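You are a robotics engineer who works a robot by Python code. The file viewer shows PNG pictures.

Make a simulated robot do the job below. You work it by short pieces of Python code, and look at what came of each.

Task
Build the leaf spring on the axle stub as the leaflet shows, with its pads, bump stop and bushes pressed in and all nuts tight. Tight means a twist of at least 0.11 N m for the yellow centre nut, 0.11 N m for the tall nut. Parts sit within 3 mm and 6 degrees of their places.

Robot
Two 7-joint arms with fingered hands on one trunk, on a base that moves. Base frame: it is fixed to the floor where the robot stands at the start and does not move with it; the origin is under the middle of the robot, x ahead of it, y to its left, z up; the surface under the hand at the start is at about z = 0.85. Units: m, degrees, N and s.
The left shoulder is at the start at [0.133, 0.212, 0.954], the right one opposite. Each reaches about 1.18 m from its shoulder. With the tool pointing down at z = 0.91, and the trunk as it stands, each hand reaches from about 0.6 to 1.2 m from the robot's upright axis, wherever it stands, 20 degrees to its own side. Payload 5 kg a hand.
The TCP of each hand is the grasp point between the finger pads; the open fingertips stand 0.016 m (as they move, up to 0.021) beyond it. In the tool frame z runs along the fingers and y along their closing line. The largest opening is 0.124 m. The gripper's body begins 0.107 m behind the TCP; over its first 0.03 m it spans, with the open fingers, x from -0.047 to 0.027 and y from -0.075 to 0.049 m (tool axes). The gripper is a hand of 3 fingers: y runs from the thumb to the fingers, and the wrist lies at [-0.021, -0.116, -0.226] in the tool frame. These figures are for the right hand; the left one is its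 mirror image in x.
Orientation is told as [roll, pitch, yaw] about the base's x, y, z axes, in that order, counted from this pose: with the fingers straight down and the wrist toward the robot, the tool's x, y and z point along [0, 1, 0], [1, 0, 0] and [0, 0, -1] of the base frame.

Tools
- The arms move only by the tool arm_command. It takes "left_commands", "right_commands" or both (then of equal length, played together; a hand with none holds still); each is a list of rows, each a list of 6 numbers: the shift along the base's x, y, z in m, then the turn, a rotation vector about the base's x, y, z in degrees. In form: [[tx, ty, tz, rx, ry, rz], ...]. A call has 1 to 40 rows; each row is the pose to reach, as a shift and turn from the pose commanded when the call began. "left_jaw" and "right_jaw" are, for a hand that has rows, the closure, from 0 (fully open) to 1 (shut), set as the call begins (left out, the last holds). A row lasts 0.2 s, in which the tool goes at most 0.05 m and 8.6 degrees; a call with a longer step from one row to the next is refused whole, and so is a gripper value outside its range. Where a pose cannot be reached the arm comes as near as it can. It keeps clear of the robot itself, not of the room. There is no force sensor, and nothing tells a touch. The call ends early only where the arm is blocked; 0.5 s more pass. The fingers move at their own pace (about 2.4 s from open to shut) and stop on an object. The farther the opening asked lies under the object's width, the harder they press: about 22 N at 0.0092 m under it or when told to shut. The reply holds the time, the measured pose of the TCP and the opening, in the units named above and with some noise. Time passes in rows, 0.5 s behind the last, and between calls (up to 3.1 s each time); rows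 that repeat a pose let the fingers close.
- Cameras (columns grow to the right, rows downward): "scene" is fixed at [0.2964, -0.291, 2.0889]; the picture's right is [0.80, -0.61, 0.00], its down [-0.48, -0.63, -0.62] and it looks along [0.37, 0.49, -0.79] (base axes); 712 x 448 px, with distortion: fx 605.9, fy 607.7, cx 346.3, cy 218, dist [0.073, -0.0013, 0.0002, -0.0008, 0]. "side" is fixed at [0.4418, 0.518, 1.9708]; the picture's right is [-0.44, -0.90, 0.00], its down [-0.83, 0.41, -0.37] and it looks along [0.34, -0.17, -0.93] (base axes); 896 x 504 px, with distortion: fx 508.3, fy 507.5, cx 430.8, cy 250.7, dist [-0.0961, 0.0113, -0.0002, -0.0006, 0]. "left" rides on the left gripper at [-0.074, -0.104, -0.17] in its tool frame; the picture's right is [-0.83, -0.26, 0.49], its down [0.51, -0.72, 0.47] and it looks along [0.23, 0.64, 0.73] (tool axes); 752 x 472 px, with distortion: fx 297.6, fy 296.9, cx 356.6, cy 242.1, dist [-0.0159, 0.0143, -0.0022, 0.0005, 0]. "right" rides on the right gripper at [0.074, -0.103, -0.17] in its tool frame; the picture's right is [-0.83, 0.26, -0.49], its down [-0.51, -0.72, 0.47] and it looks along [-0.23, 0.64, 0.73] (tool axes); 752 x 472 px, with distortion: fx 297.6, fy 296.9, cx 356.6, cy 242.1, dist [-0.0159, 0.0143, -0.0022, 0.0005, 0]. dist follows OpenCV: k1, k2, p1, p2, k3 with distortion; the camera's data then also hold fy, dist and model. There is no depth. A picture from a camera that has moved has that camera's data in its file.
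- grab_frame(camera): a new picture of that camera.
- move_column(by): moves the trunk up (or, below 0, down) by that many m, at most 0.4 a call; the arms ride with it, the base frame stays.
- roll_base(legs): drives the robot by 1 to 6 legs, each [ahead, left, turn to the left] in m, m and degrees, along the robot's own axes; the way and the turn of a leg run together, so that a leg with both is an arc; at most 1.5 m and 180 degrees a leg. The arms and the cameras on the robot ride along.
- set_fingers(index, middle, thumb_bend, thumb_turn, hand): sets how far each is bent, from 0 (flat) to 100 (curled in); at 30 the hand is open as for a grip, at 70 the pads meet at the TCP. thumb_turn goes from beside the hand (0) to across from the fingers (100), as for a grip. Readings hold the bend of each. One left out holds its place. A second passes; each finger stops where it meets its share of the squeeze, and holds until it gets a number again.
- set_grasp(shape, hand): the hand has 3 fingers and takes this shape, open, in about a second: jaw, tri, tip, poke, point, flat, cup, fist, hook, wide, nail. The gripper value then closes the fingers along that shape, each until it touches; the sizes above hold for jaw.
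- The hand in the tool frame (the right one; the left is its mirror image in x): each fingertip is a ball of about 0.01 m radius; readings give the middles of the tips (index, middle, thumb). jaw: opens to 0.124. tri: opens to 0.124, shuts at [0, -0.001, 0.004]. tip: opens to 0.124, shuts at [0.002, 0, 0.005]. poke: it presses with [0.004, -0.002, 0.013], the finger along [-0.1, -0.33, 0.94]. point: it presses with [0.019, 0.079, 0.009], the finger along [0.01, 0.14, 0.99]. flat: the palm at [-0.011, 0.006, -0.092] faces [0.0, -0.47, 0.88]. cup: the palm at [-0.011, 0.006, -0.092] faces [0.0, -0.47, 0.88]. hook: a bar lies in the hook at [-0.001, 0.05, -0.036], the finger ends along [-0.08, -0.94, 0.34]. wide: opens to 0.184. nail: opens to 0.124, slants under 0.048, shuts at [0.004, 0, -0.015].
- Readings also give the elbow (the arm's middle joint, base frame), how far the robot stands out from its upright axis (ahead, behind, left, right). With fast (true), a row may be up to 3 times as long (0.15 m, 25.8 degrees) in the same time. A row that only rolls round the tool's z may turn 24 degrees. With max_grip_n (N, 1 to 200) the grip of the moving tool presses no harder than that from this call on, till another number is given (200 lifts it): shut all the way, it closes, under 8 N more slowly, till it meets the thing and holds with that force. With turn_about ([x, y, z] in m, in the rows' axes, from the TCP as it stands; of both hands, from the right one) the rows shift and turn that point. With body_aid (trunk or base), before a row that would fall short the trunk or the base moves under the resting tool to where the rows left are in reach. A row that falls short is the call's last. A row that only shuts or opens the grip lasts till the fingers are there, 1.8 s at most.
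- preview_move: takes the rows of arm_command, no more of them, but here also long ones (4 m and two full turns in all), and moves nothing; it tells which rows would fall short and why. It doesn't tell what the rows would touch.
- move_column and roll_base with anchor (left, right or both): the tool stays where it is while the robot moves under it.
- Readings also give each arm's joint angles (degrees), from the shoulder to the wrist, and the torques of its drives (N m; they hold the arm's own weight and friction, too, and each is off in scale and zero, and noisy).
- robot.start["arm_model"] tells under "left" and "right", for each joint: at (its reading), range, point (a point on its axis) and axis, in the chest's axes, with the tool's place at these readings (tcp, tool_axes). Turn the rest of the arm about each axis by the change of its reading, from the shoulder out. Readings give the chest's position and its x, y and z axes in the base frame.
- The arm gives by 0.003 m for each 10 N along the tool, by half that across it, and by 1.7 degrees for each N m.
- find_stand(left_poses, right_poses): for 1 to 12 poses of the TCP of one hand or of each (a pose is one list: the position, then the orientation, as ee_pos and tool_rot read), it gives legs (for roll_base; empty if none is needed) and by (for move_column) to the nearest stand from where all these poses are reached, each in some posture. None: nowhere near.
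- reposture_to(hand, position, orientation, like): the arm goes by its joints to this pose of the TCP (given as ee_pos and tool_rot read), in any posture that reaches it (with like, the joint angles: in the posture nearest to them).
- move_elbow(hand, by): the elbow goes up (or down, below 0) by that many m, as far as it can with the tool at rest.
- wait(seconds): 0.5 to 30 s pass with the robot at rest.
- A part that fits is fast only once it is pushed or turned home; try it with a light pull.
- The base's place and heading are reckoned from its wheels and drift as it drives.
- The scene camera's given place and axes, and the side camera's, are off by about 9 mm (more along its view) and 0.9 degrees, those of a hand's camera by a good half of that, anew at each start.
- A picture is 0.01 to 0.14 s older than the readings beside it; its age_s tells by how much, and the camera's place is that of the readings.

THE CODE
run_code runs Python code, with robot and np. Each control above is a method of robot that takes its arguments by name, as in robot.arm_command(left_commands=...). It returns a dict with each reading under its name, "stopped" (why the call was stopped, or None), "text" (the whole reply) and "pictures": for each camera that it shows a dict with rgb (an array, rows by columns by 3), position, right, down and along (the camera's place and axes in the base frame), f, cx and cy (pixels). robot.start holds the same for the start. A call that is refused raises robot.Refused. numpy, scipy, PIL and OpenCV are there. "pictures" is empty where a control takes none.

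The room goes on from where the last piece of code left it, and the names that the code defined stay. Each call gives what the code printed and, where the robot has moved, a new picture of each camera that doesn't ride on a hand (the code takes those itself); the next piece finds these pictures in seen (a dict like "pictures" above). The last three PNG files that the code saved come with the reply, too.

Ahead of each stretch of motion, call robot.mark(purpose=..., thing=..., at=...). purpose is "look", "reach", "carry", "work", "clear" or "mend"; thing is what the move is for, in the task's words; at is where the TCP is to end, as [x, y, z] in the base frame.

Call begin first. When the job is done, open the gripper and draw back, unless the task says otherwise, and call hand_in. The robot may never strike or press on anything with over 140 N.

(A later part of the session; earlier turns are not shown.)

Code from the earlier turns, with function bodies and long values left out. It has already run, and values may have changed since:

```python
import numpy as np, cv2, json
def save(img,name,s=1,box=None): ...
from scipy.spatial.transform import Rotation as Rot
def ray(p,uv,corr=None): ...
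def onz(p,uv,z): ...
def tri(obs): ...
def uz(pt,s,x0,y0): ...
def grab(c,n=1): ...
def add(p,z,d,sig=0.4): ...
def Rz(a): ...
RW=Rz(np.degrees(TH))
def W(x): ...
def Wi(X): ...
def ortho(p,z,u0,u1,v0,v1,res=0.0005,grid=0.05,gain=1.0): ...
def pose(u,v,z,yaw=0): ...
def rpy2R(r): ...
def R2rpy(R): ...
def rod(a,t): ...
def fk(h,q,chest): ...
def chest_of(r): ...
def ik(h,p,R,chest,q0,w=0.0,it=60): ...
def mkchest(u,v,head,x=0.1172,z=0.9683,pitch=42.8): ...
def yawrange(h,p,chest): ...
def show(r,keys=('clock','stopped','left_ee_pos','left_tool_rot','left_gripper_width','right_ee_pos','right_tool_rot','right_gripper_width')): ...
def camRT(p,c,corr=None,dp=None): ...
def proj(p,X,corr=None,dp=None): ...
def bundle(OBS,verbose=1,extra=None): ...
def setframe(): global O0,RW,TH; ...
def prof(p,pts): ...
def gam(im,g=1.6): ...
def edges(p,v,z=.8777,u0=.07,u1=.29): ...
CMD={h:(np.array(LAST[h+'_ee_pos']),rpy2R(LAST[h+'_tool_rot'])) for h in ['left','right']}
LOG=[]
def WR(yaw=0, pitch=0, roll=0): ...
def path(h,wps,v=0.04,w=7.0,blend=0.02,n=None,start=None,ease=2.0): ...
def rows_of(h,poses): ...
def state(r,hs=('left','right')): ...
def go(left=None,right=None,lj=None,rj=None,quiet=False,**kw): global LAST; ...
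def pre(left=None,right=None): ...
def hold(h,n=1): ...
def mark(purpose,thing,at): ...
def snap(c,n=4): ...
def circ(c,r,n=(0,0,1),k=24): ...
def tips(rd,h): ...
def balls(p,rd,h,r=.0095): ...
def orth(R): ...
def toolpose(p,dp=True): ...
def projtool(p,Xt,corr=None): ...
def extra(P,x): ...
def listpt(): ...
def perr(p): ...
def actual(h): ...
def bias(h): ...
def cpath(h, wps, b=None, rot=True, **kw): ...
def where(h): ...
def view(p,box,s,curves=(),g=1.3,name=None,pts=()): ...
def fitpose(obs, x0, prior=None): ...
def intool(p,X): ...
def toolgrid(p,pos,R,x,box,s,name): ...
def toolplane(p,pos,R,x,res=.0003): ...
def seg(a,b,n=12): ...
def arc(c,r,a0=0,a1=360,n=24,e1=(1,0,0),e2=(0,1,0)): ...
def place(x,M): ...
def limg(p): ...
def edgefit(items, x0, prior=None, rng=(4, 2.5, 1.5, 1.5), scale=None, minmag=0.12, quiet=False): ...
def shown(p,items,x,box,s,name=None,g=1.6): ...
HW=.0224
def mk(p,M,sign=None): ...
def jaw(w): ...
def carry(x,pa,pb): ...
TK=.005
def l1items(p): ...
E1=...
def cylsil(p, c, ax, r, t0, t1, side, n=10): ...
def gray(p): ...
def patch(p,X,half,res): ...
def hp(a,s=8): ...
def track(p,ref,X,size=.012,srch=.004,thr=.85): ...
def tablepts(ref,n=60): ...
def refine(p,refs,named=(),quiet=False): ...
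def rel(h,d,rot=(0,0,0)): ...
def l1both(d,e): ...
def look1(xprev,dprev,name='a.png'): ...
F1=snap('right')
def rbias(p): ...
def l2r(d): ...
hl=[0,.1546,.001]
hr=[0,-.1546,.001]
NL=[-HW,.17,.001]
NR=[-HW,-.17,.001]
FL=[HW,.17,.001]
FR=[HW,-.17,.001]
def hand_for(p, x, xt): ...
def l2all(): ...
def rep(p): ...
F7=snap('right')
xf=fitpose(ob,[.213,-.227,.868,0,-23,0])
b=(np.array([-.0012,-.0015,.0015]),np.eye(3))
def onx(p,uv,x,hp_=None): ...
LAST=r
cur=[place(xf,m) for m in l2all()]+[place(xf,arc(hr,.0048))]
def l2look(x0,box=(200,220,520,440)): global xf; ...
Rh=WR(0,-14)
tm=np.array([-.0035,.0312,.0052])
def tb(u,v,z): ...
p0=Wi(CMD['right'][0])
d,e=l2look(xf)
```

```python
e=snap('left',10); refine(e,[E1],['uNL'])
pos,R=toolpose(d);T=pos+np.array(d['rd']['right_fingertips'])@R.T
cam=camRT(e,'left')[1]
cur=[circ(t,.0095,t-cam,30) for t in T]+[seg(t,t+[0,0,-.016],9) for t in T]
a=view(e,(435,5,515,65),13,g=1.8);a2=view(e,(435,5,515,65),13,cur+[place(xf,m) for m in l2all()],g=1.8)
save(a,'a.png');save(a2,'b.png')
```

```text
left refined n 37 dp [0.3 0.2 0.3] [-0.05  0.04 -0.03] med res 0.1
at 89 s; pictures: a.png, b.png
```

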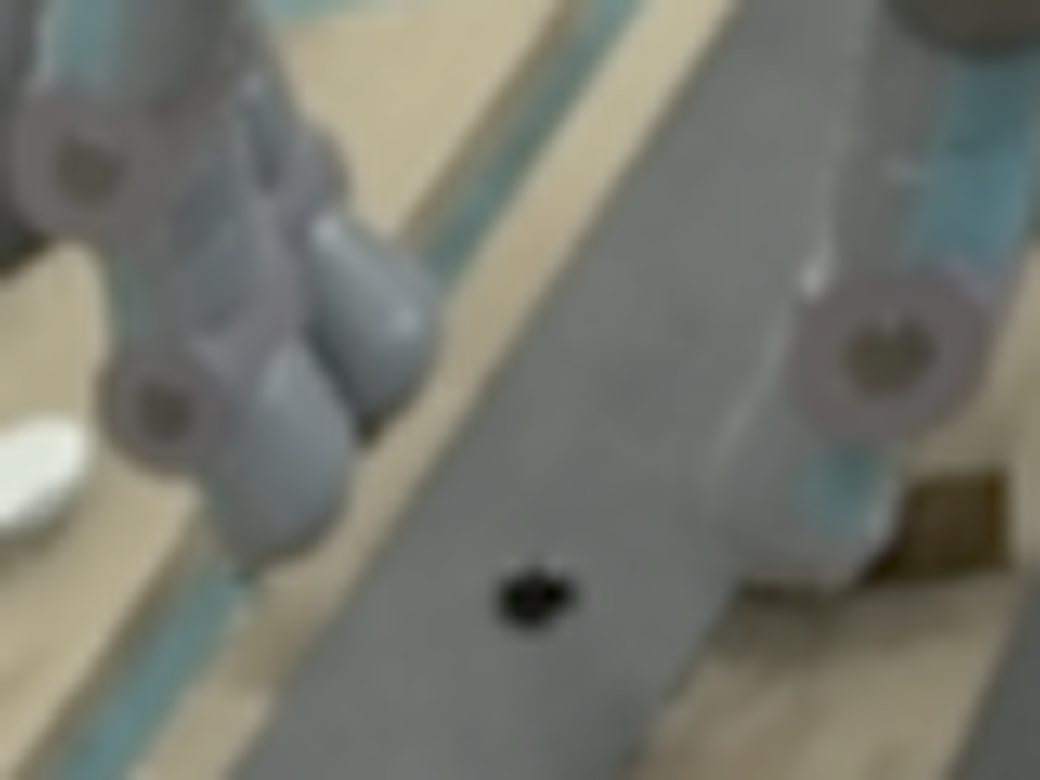

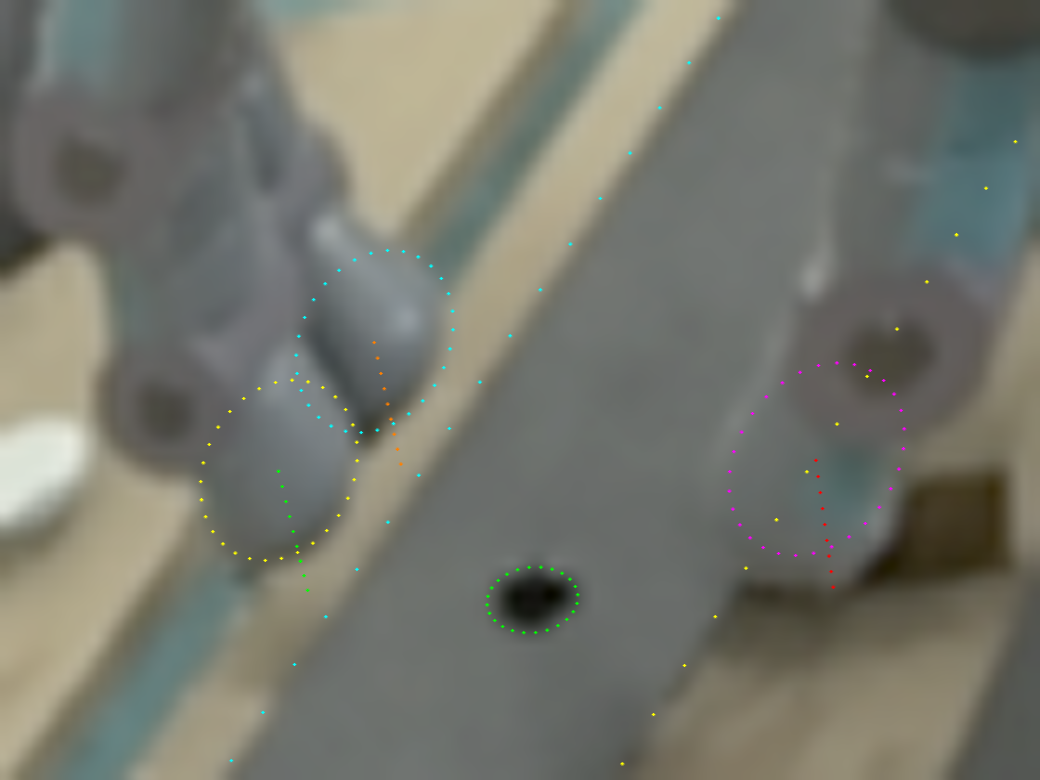

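```python
p0=Wi(CMD['right'][0])
mark('mend','second leaf',p0+[.029,0,-.014])
r=go(right=path('right',[(p0+[.012,.001,-.004],None),(p0+[.014,.001,-.0142],None),(p0+[.029,.001,-.0142],None)],v=.005,blend=.004,ease=1),rj=jaw(.06))
d,e=l2look(xf)
```

```text
right t 90.8 at [ 234.2 -224.9  887. ] err [-5.  -2.9  5.2] [0.29 0.5  0.01] w 0.0629 bend [51.0, 51.0, 49.0, 100.0] elb [-0.18 -0.61  1.07]
   right joints allow a turn about the tool's z of [110.0, -220.0]
right refined n 8 dp [-0.6 -0.8 -0.9] [-0.11  0.13  0.08] med res 0.1
NL [195.8 -58.  862.1] NR [ 196.9 -398.   862.7] Nc [ 196.7 -228.   861.5] Ncb [ 198.8 -228.   856.9] Fc [ 237.6 -227.8  879.8] Fcb [ 239.7 -227.8  875.2] 
[[ 274.  -214.3  890.3]
 [ 273.1 -240.2  890.7]
 [ 191.5 -224.   871.8]]
tips in leaf frame [[ 59.9  13.3  -5.3]
 [ 59.2 -12.6  -4.6]
 [-22.9   4.   11.6]]
block edge in leaf frame [ 9.7347  0.8549 -4.7402]
[32.7  4.3 20.1 -5.7 -2.   0.3 -0.4]
at 91 s; pictures: scene, side, a.png, b.png
```

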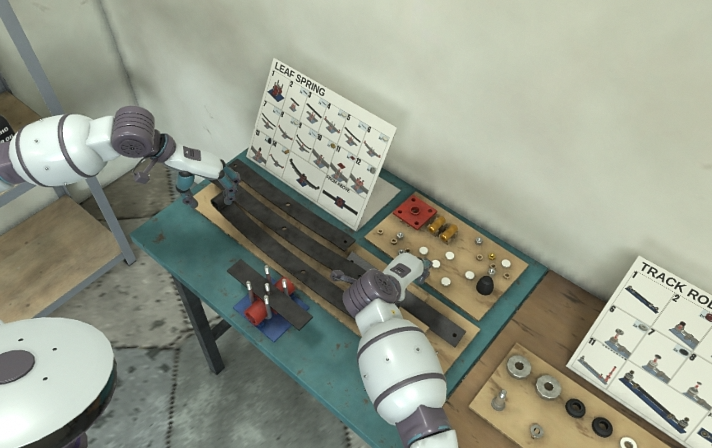

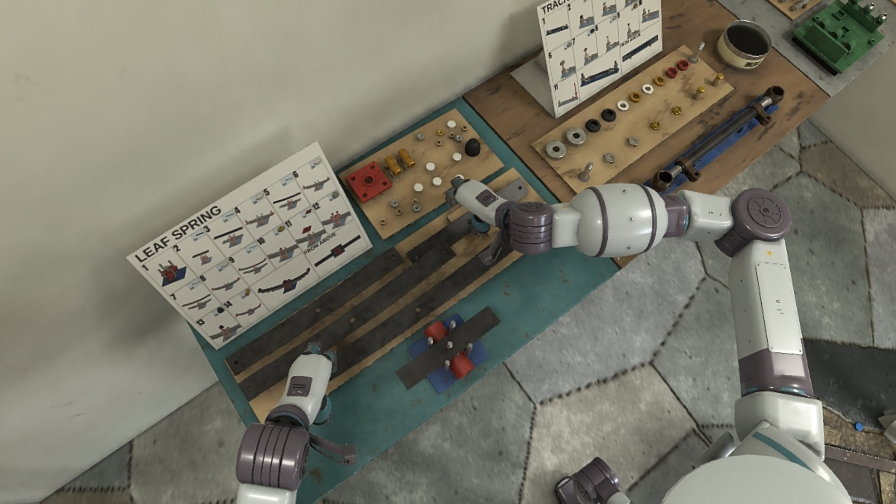

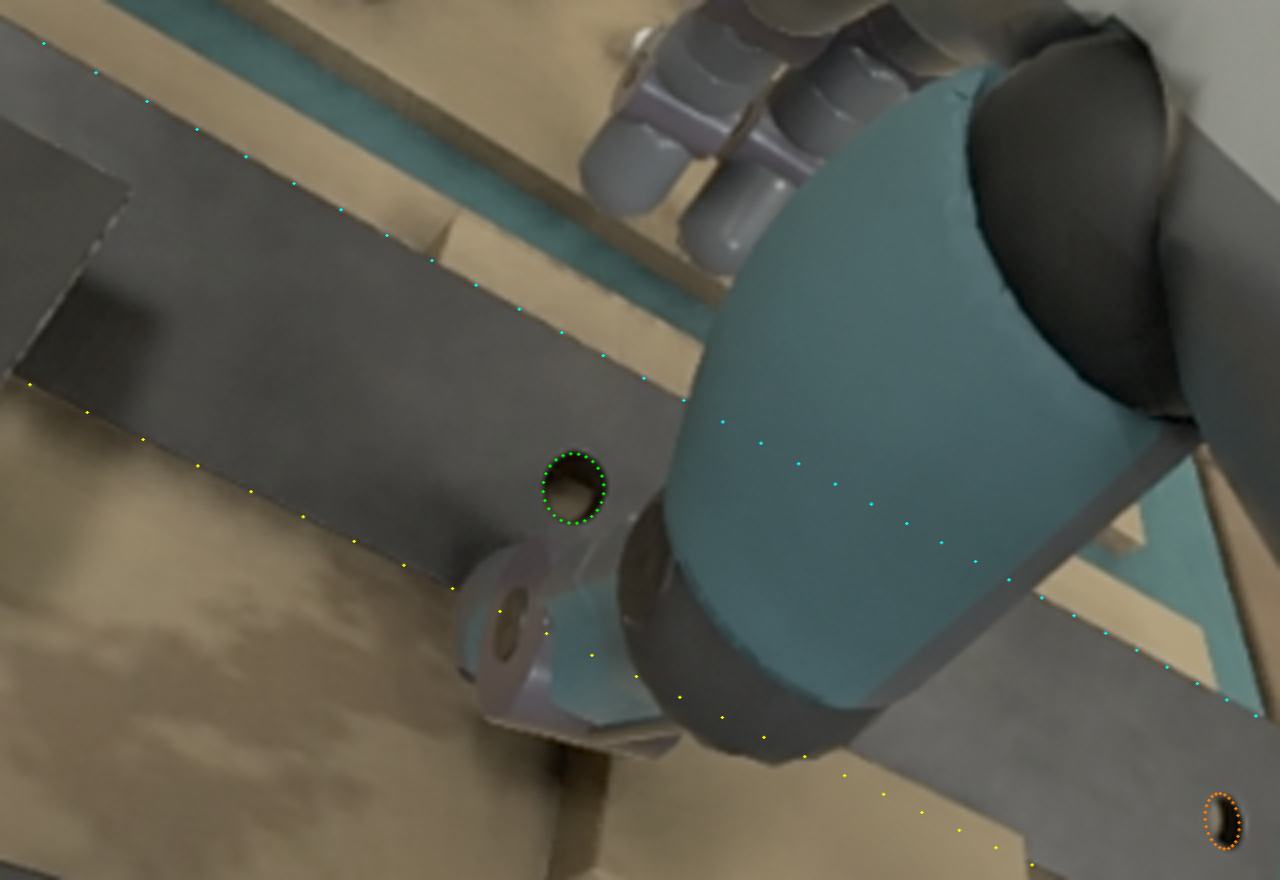

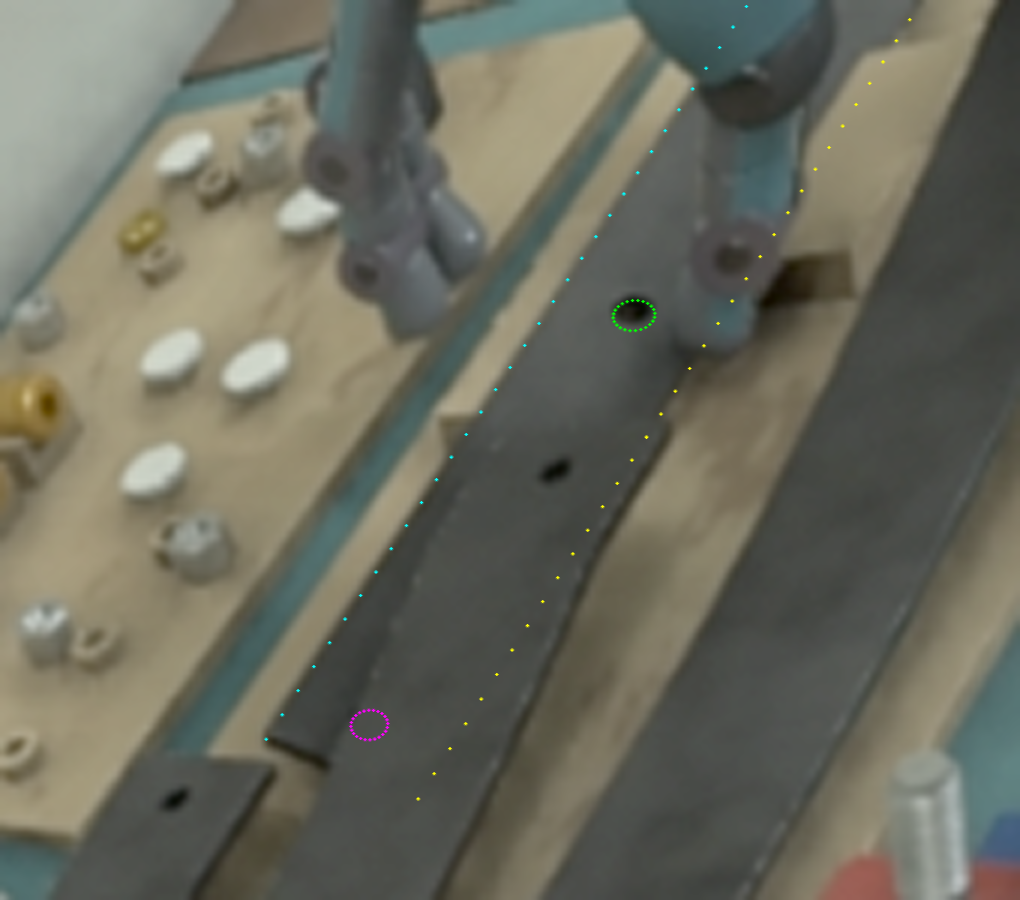

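```python
r=go(right=path('right',[rel('right',[9,0,0])],n=3,ease=1))
d,e=l2look(xf)
```

```text
right t 91.9 at [ 241.8 -223.3  886.4] err [-6.4 -1.3  4.6] [ 0.1   0.6  -0.13] w 0.0606 bend [51.0, 51.0, 50.0, 100.0] elb [-0.18 -0.6   1.07]
   right joints allow a turn about the tool's z of [120.0, -220.0]
right refined n 6 dp [-0.7 -1.4 -1.6] [-0.09  0.1   0.03] med res 0.13
NL [195.8 -58.  862.1] NR [ 196.9 -398.   862.7] Nc [ 196.7 -228.   861.5] Ncb [ 198.8 -228.   856.9] Fc [ 237.6 -227.8  879.8] Fcb [ 239.7 -227.8  875.2] 
[[ 281.3 -213.2  890.6]
 [ 280.4 -239.1  890.9]
 [ 201.7 -223.7  873.1]]
tips in leaf frame [[ 66.7  14.4  -8. ]
 [ 65.9 -11.4  -7.3]
 [-13.1   4.3   8.6]]
block edge in leaf frame [ 9.7347  0.8549 -4.7402]
[31.9  4.1 19.3 -7.1 -2.2  0.5 -0.3]
at 92 s; pictures: scene, side, a.png, b.png
```

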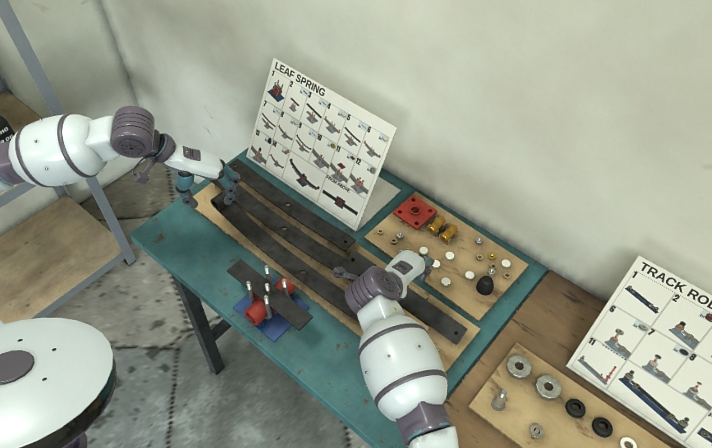

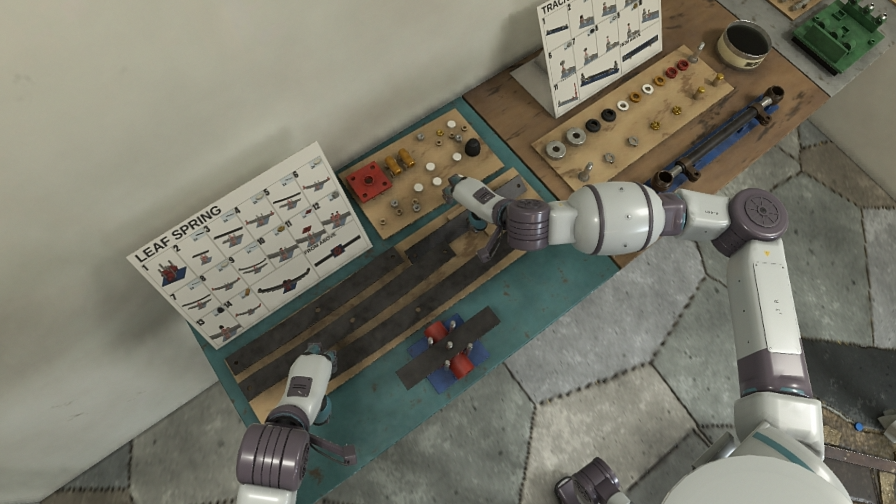

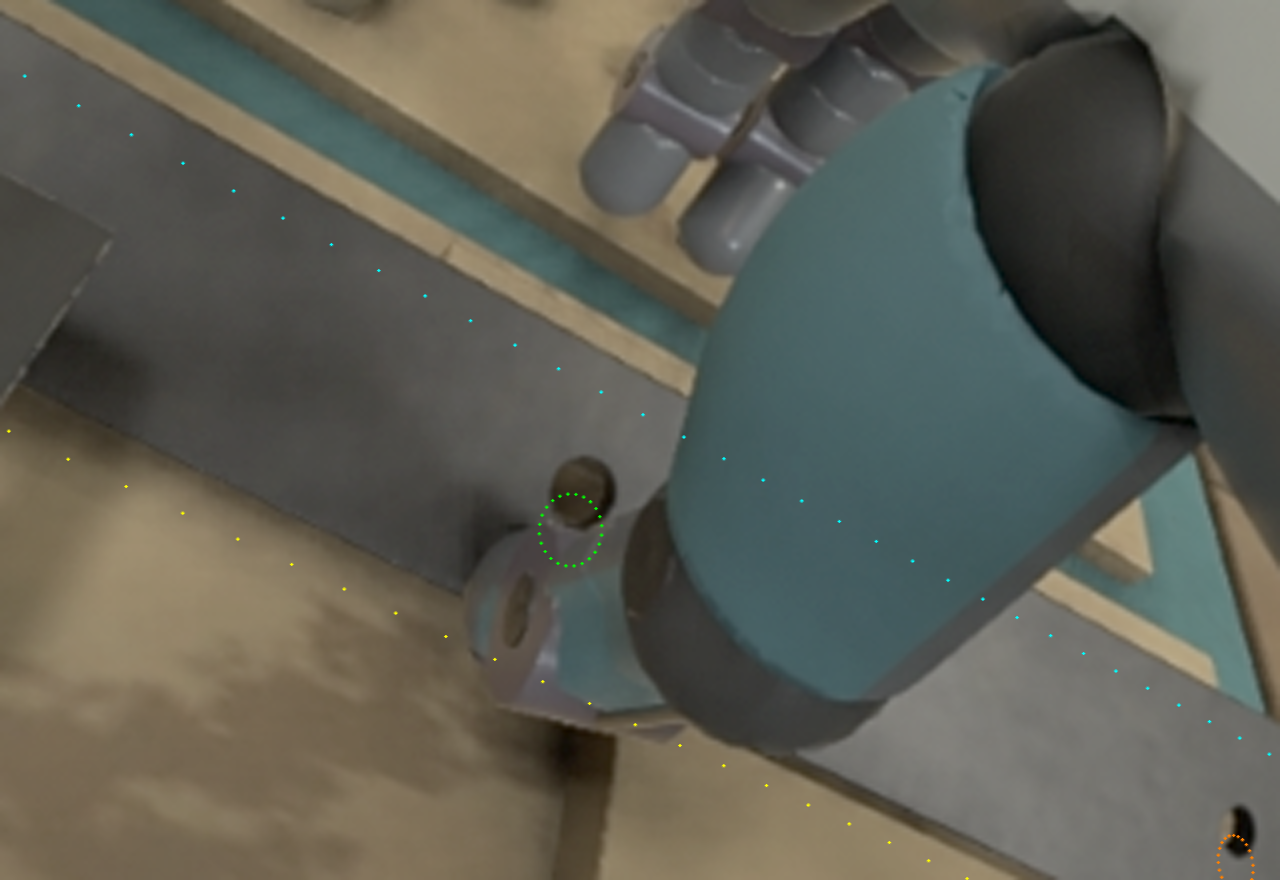

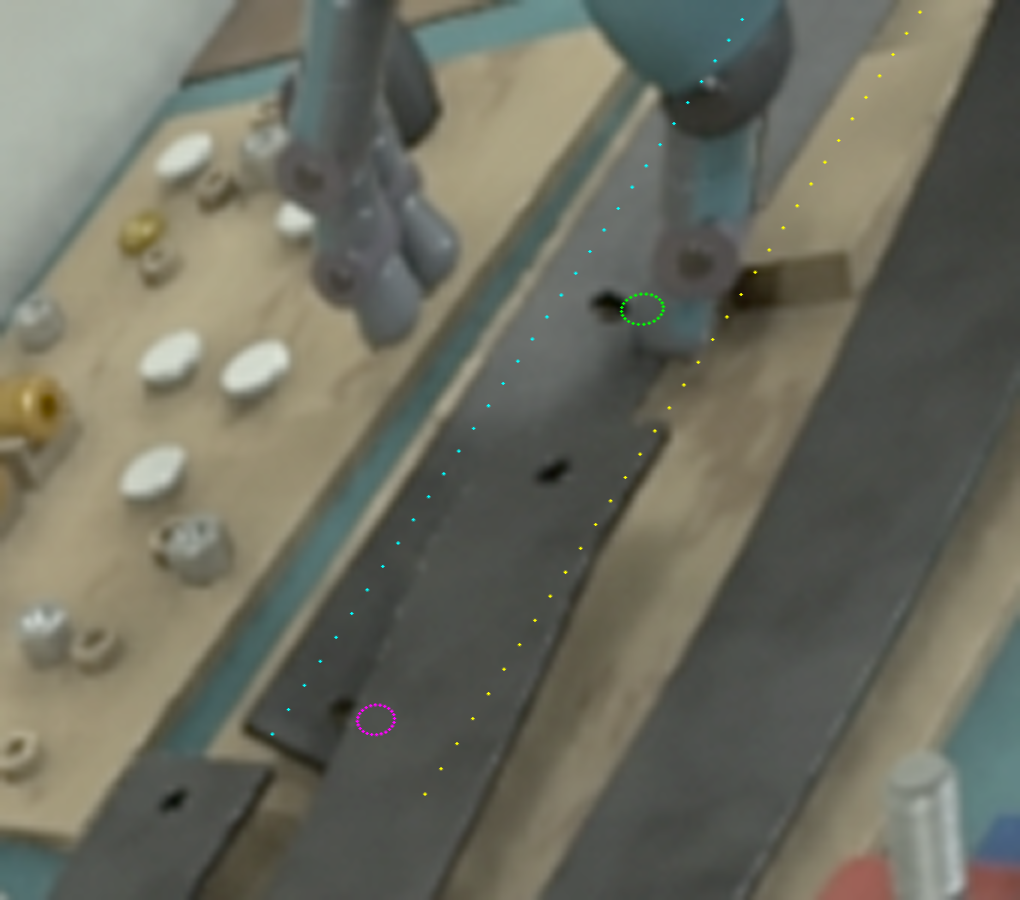

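```python
def l2items(d):
    return [mk(d,seg([-HW,.075,0],[-HW,.025,0],16)),mk(d,seg([HW,.10,.0005],[HW,-.005,0],24)),mk(d,seg([HW,-.10,.0005],[HW,-.15,.001],12)),mk(d,arc([0,0,0],.0056)),mk(d,arc(hr,.0048))]
x0=xf.copy();x0[0]+=.0055;x0[2]+=.0025;x0[4]=-31
refine(e,[E1],['uNL'])
it=l2items(d)+[mk(e,seg([HW,.165,.001],[HW,-.03,0],24))]
xf=edgefit(it,x0,rng=(3,2,1.5))
cur=[i[1](xf) for i in it]
save(view(d,(200,220,520,440),4,cur,g=1.5),'a.png');save(view(e,(370,0,540,150),6,[place(xf,m) for m in l2all()],g=1.6),'b.png'); rep(d)
```

```text
left refined n 24 dp [-1.9  0.4  0. ] [-0.01  0.01 -0.13] med res 0.08
fit [ 221.37 -226.44  875.24    0.53  -28.45    0.49] sd [0.31 0.25 0.49 0.14 1.35 0.07] rms [(0.1, 16), (0.12, 24), (0.07, 12), (0.16, 24), (0.18, 18), (0.2, 23)]
NL [199.4 -56.6 866.6] NR [ 203.  -396.6  864.3] Nc [ 201.7 -226.6  864.6] Ncb [ 204.1 -226.5  860.2] Fc [ 241.1 -226.3  885.9] Fcb [ 243.4 -226.2  881.5] 
[[ 281.3 -213.2  890.6]
 [ 280.4 -239.1  890.9]
 [ 201.7 -223.7  873.1]]
tips in leaf frame [[ 60.   12.7 -15.2]
 [ 59.3 -13.2 -14.2]
 [-18.3   3.    7.4]]
block edge in leaf frame [ 3.4773 -0.6672 -7.4959]
at 92 s; pictures: a.png, b.png
```

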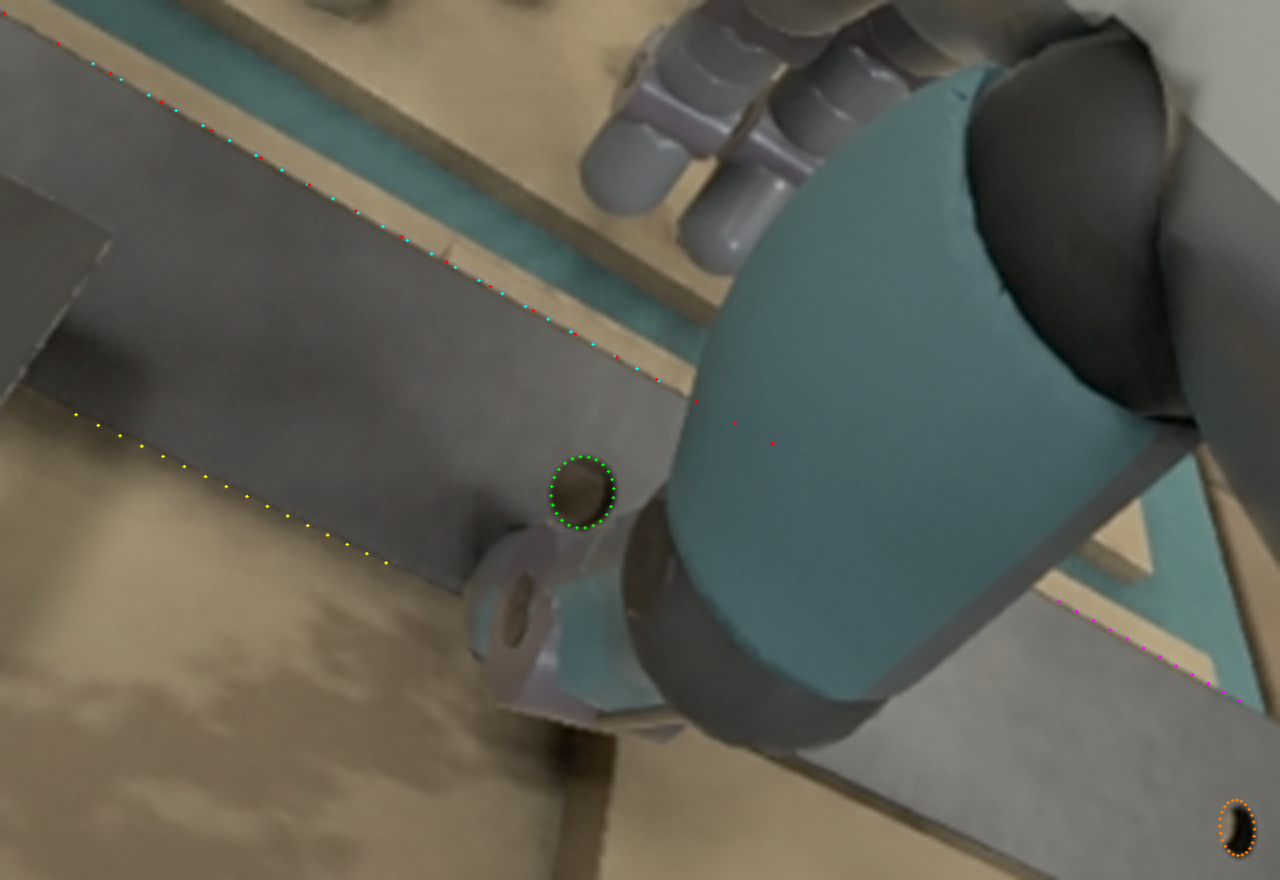

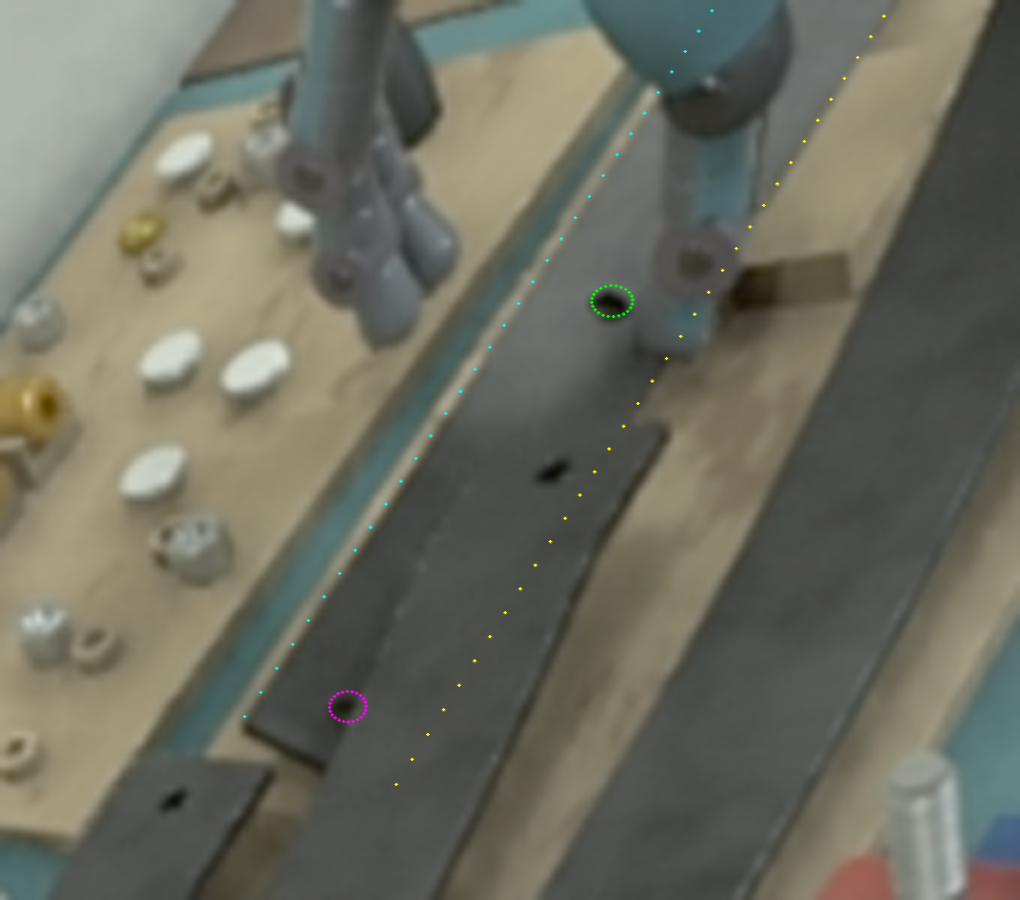

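```python
mark('mend','second leaf',[.225,-.223,.8857])
r=go(right=path('right',[([.2290,-.2217,.8828],WR(0,-20))],n=3,ease=.5),rj=jaw(.037))
d,e=l2look(xf)
refine(e,[E1],['uNL'])
def onramp(x):
    return [(Wi(place(x,[-HW,0,-TK]))[2]-.8565)/.0005, ((((np.array([.228,-.227,.8703])-x[:3])@Rot.from_rotvec(np.radians(x[3:6])).as_matrix())[2])+TK)/.0005]
it=l2items(d)+[mk(e,seg([HW,.165,.001],[HW,-.03,0],24))]
xf=edgefit(it,xf,prior=onramp,rng=(4,3,2,1.5))
cur=[i[1](xf) for i in it]
save(view(d,(200,220,520,440),4,cur,g=1.5),'a.png');save(view(e,(370,0,540,150),6,[place(xf,m) for m in l2all()],g=1.6),'b.png'); rep(d)
```

```text
right t 93.0 at [ 226.4 -223.3  886.8] err [-2.6 -1.6  4. ] [0.19 0.2  0.01] w 0.0385 bend [58.0, 59.0, 57.0, 100.0] elb [-0.2  -0.62  1.07]
   right joints allow a turn about the tool's z of [110.0, -230.0]
right refined n 9 dp [-0.9 -1.5 -0.6] [-0.07  0.11  0.04] med res 0.1
NL [199.4 -56.6 866.6] NR [ 203.  -396.6  864.3] Nc [ 201.7 -226.6  864.6] Ncb [ 204.1 -226.5  860.2] Fc [ 241.1 -226.3  885.9] Fcb [ 243.4 -226.2  881.5] 
[[ 252.9 -214.5  890.3]
 [ 253.8 -238.6  890.6]
 [ 198.6 -223.5  873.5]]
tips in leaf frame [[ 35.   11.7  -1.9]
 [ 35.8 -12.4  -1.8]
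 [-20.8   3.2   9.3]]
block edge in leaf frame [ 3.4773 -0.6672 -7.4959]
[31.8  4.2 19.6 -3.7 -1.4  0.2 -0.3]
left refined n 33 dp [0.3 0.1 0.4] [-0.07  0.04  0.07] med res 0.09
fit [ 223.17 -227.54  873.16   -0.14  -33.71    0.19] sd [0.28 0.18 0.27 0.11 0.96 0.08] rms [(0.76, 16), (0.48, 23), (0.37, 11), (0.21, 24), (0.65, 20), (0.17, 15)]
NL [203.6 -57.6 861. ] NR [ 204.4 -397.6  862.1] Nc [ 204.5 -227.6  860.7] Ncb [ 207.3 -227.6  856.6] Fc [ 241.8 -227.5  885.6] Fcb [ 244.6 -227.5  881.4] 
[[ 252.9 -214.5  890.3]
 [ 253.8 -238.6  890.6]
 [ 198.6 -223.5  873.5]]
tips in leaf frame [[ 34.3  12.9  -2.2]
 [ 35.1 -11.2  -2.5]
 [-20.2   4.1  14. ]]
block edge in leaf frame [ 2.431   0.5361 -5.0573]
at 93 s; pictures: scene, side, a.png, b.png
```

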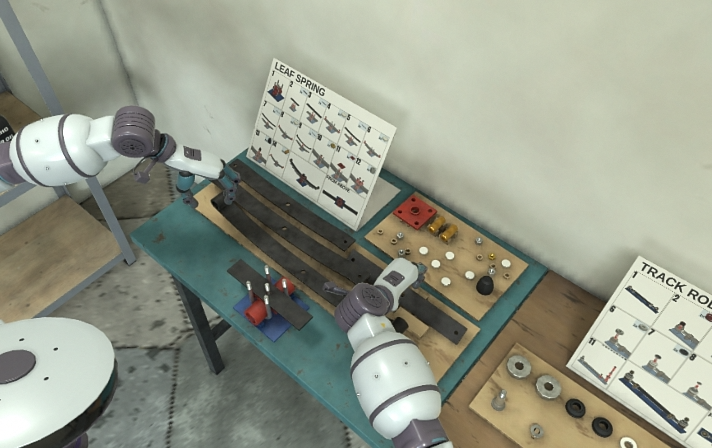

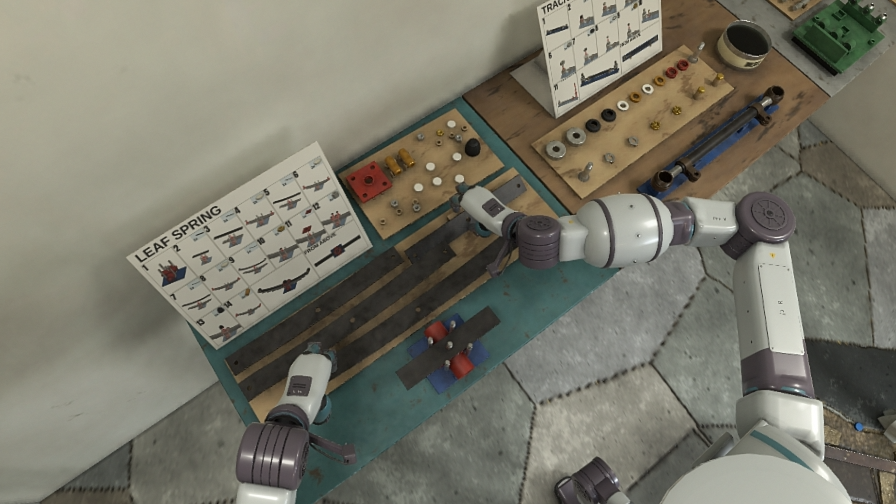

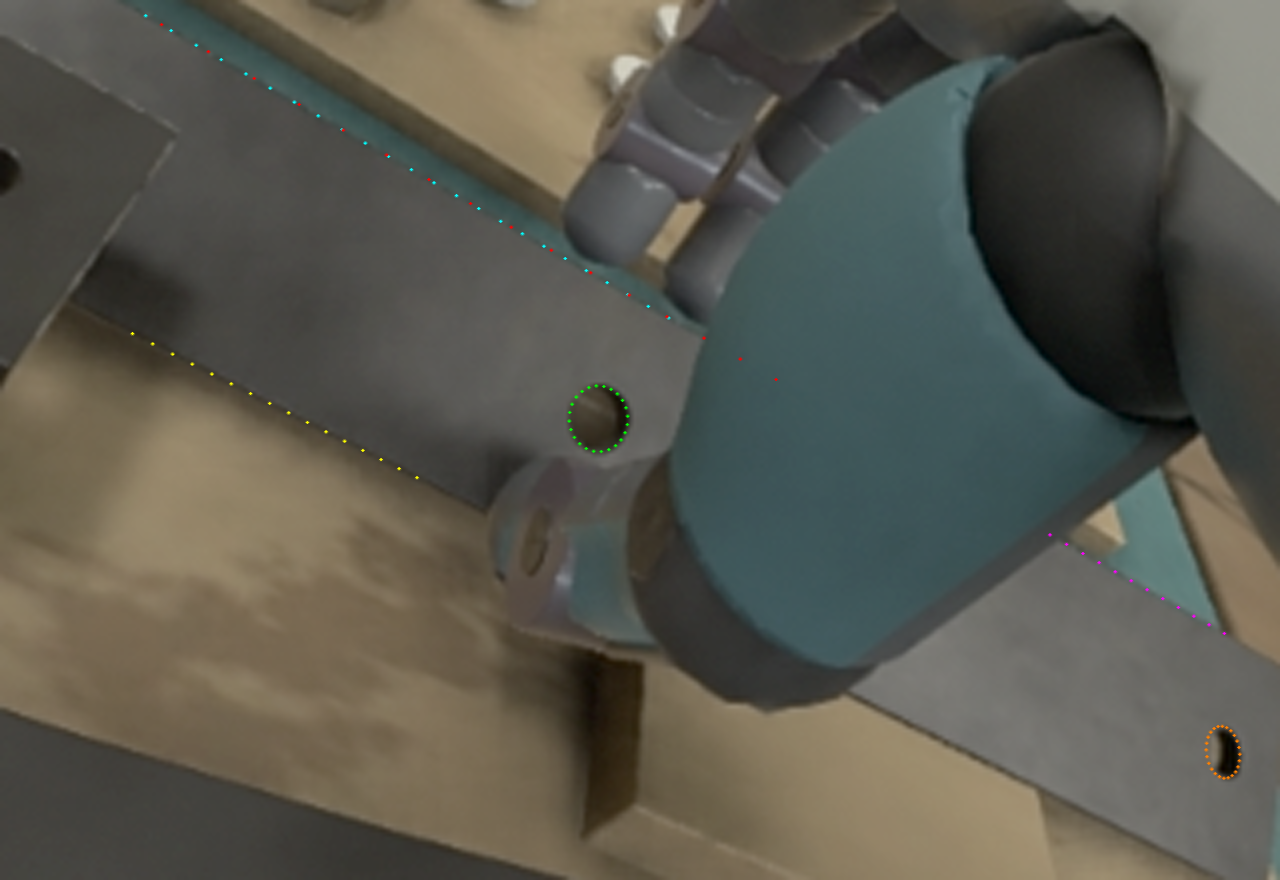

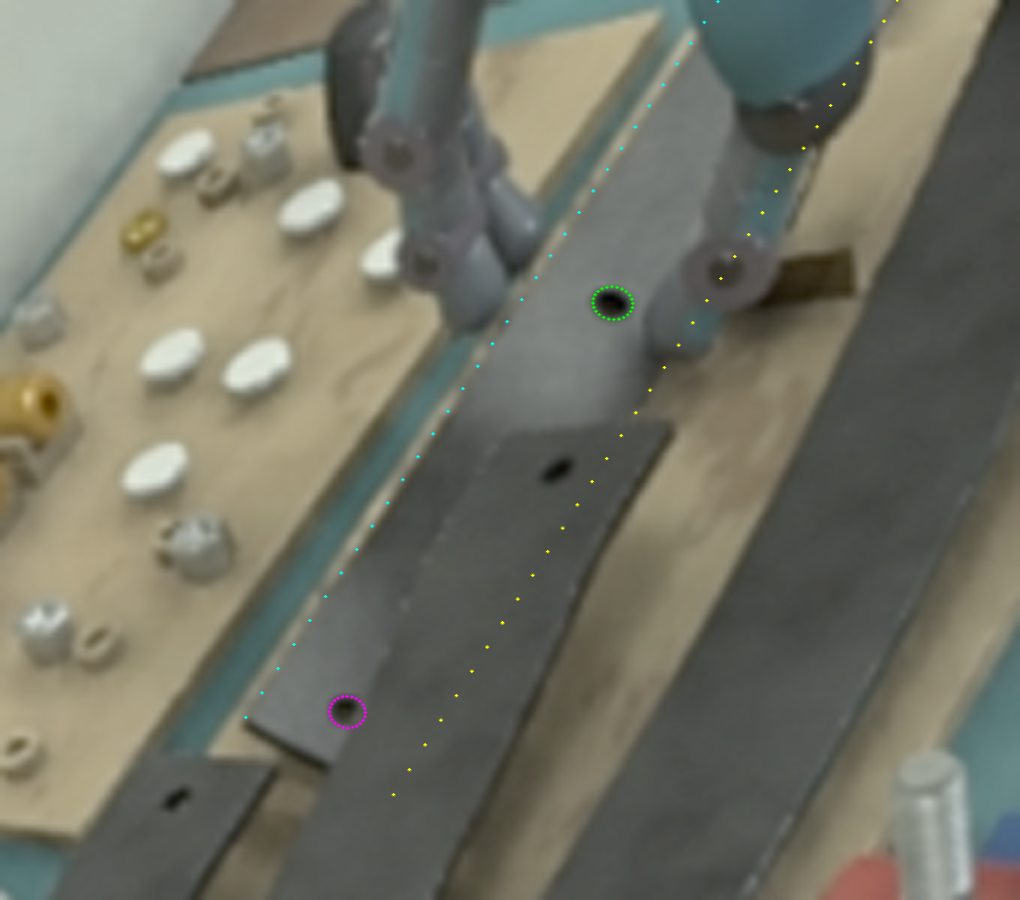

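```python
Rh=WR(0,-15); tm=np.array([-.0035,.0293,.0052])
bb=np.array([-.0021,-.0015,.0012])
p0=Wi(CMD['right'][0])
mark('mend','second leaf',tb(.240,-.2275,.8885))
wps=[(p0+[0,0,.014],None),(tb(.2345,-.2275,.902)-bb,Rh),(tb(.2345,-.2275,.896)-bb,Rh),(tb(.239,-.2275,.891)-bb,Rh),(tb(.2415,-.2275,.8845)-bb,Rh)]
r=go(right=path('right',wps,v=.007,blend=.003,ease=1))
x1=np.array([.2256,-.2275,.8753,0,0,0.2])
d,e=l2look(x1)
```

```text
right t 95.3 at [ 212.1 -224.6  886.6] err [-1.9 -2.1  5.9] [ 0.1  -0.7  -0.03] w 0.0363 bend [58.0, 59.0, 59.0, 100.0] elb [-0.19 -0.62  1.07]
   right joints allow a turn about the tool's z of [110.0, -220.0]
right refined n 8 dp [ 0.3  0.3 -0.1] [-0.05  0.06  0.07] med res 0.2
NL [203.6 -57.6 861. ] NR [ 204.4 -397.6  862.1] Nc [ 204.5 -227.6  860.7] Ncb [ 207.3 -227.6  856.6] Fc [ 241.8 -227.5  885.6] Fcb [ 244.6 -227.5  881.4] 
[[ 238.9 -214.8  888.4]
 [ 237.9 -238.8  890.2]
 [ 183.5 -223.4  874.2]]
tips in leaf frame [[ 21.6  12.7   3.9]
 [ 21.6 -11.3   6. ]
 [-32.4   4.2  22.8]]
block edge in leaf frame [ 2.431   0.5361 -5.0573]
[29.4  4.6 17.9 -4.6 -0.9 -0.2 -0.4]
at 95 s; pictures: scene, side, a.png, b.png
```

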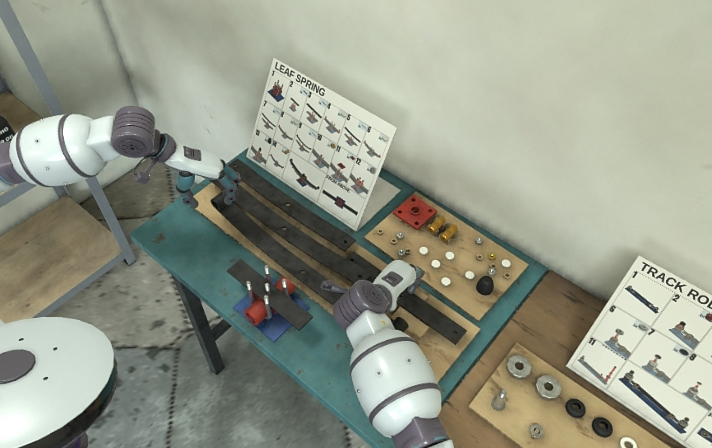

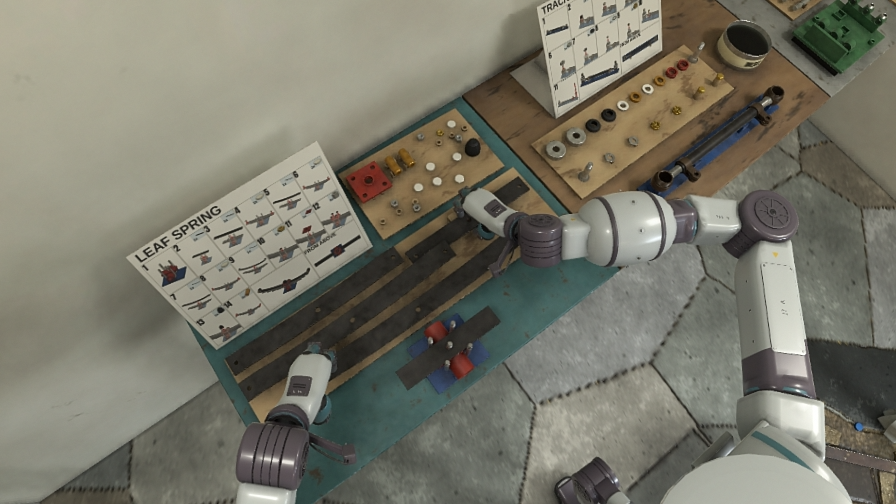

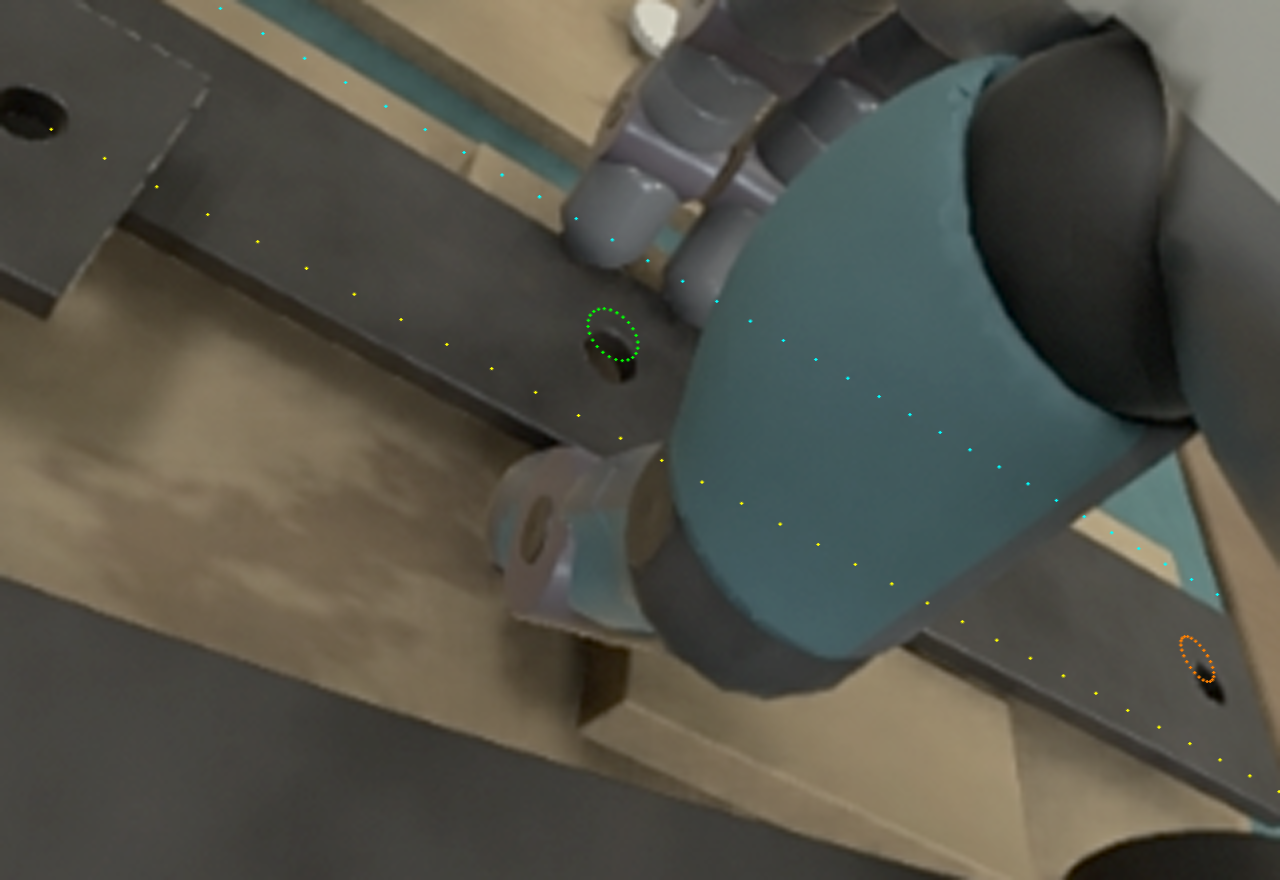

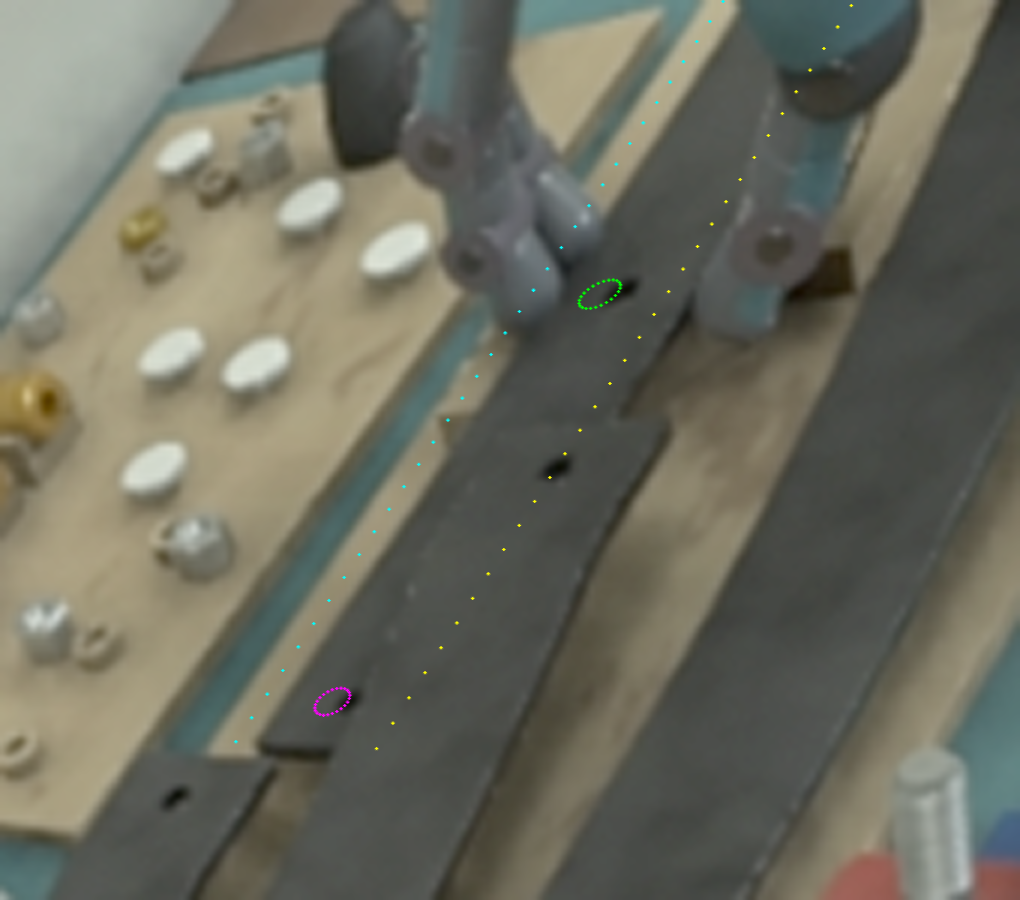

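```python
mark('mend','second leaf',Wi(CMD['right'][0])+[.018,0,.005])
r=go(right=path('right',[rel('right',[19,0,0.5])],n=5,ease=1),rj=jaw(.017))
x1=np.array([.240,-.2275,.8753,0,0,0.2])
d,e=l2look(x1)
```

```text
right t 96.8 at [ 231.5 -221.8  888.3] err [-1.5  0.7  7.1] [ 0.39 -0.8   0.05] w 0.0233 bend [71.0, 70.0, 81.0, 100.0] elb [-0.19 -0.61  1.07]
   right joints allow a turn about the tool's z of [110.0, -220.0]
right refined n 15 dp [ 0.6 -0.  -0.7] [-0.11  0.08  0.04] med res 0.13
NL [203.6 -57.6 861. ] NR [ 204.4 -397.6  862.1] Nc [ 204.5 -227.6  860.7] Ncb [ 207.3 -227.6  856.6] Fc [ 241.8 -227.5  885.6] Fcb [ 244.6 -227.5  881.4] 
[[ 239.7 -214.1  890.1]
 [ 242.8 -237.6  889.2]
 [ 223.  -220.8  888.6]]
tips in leaf frame [[ 23.2  13.3   5. ]
 [ 25.2 -10.2   2.4]
 [  8.4   6.6  12.9]]
block edge in leaf frame [ 2.431   0.5361 -5.0573]
[27.7  4.6 15.8 -5.2 -0.4 -0.5 -0.6]
at 97 s; pictures: scene, side, a.png, b.png
```

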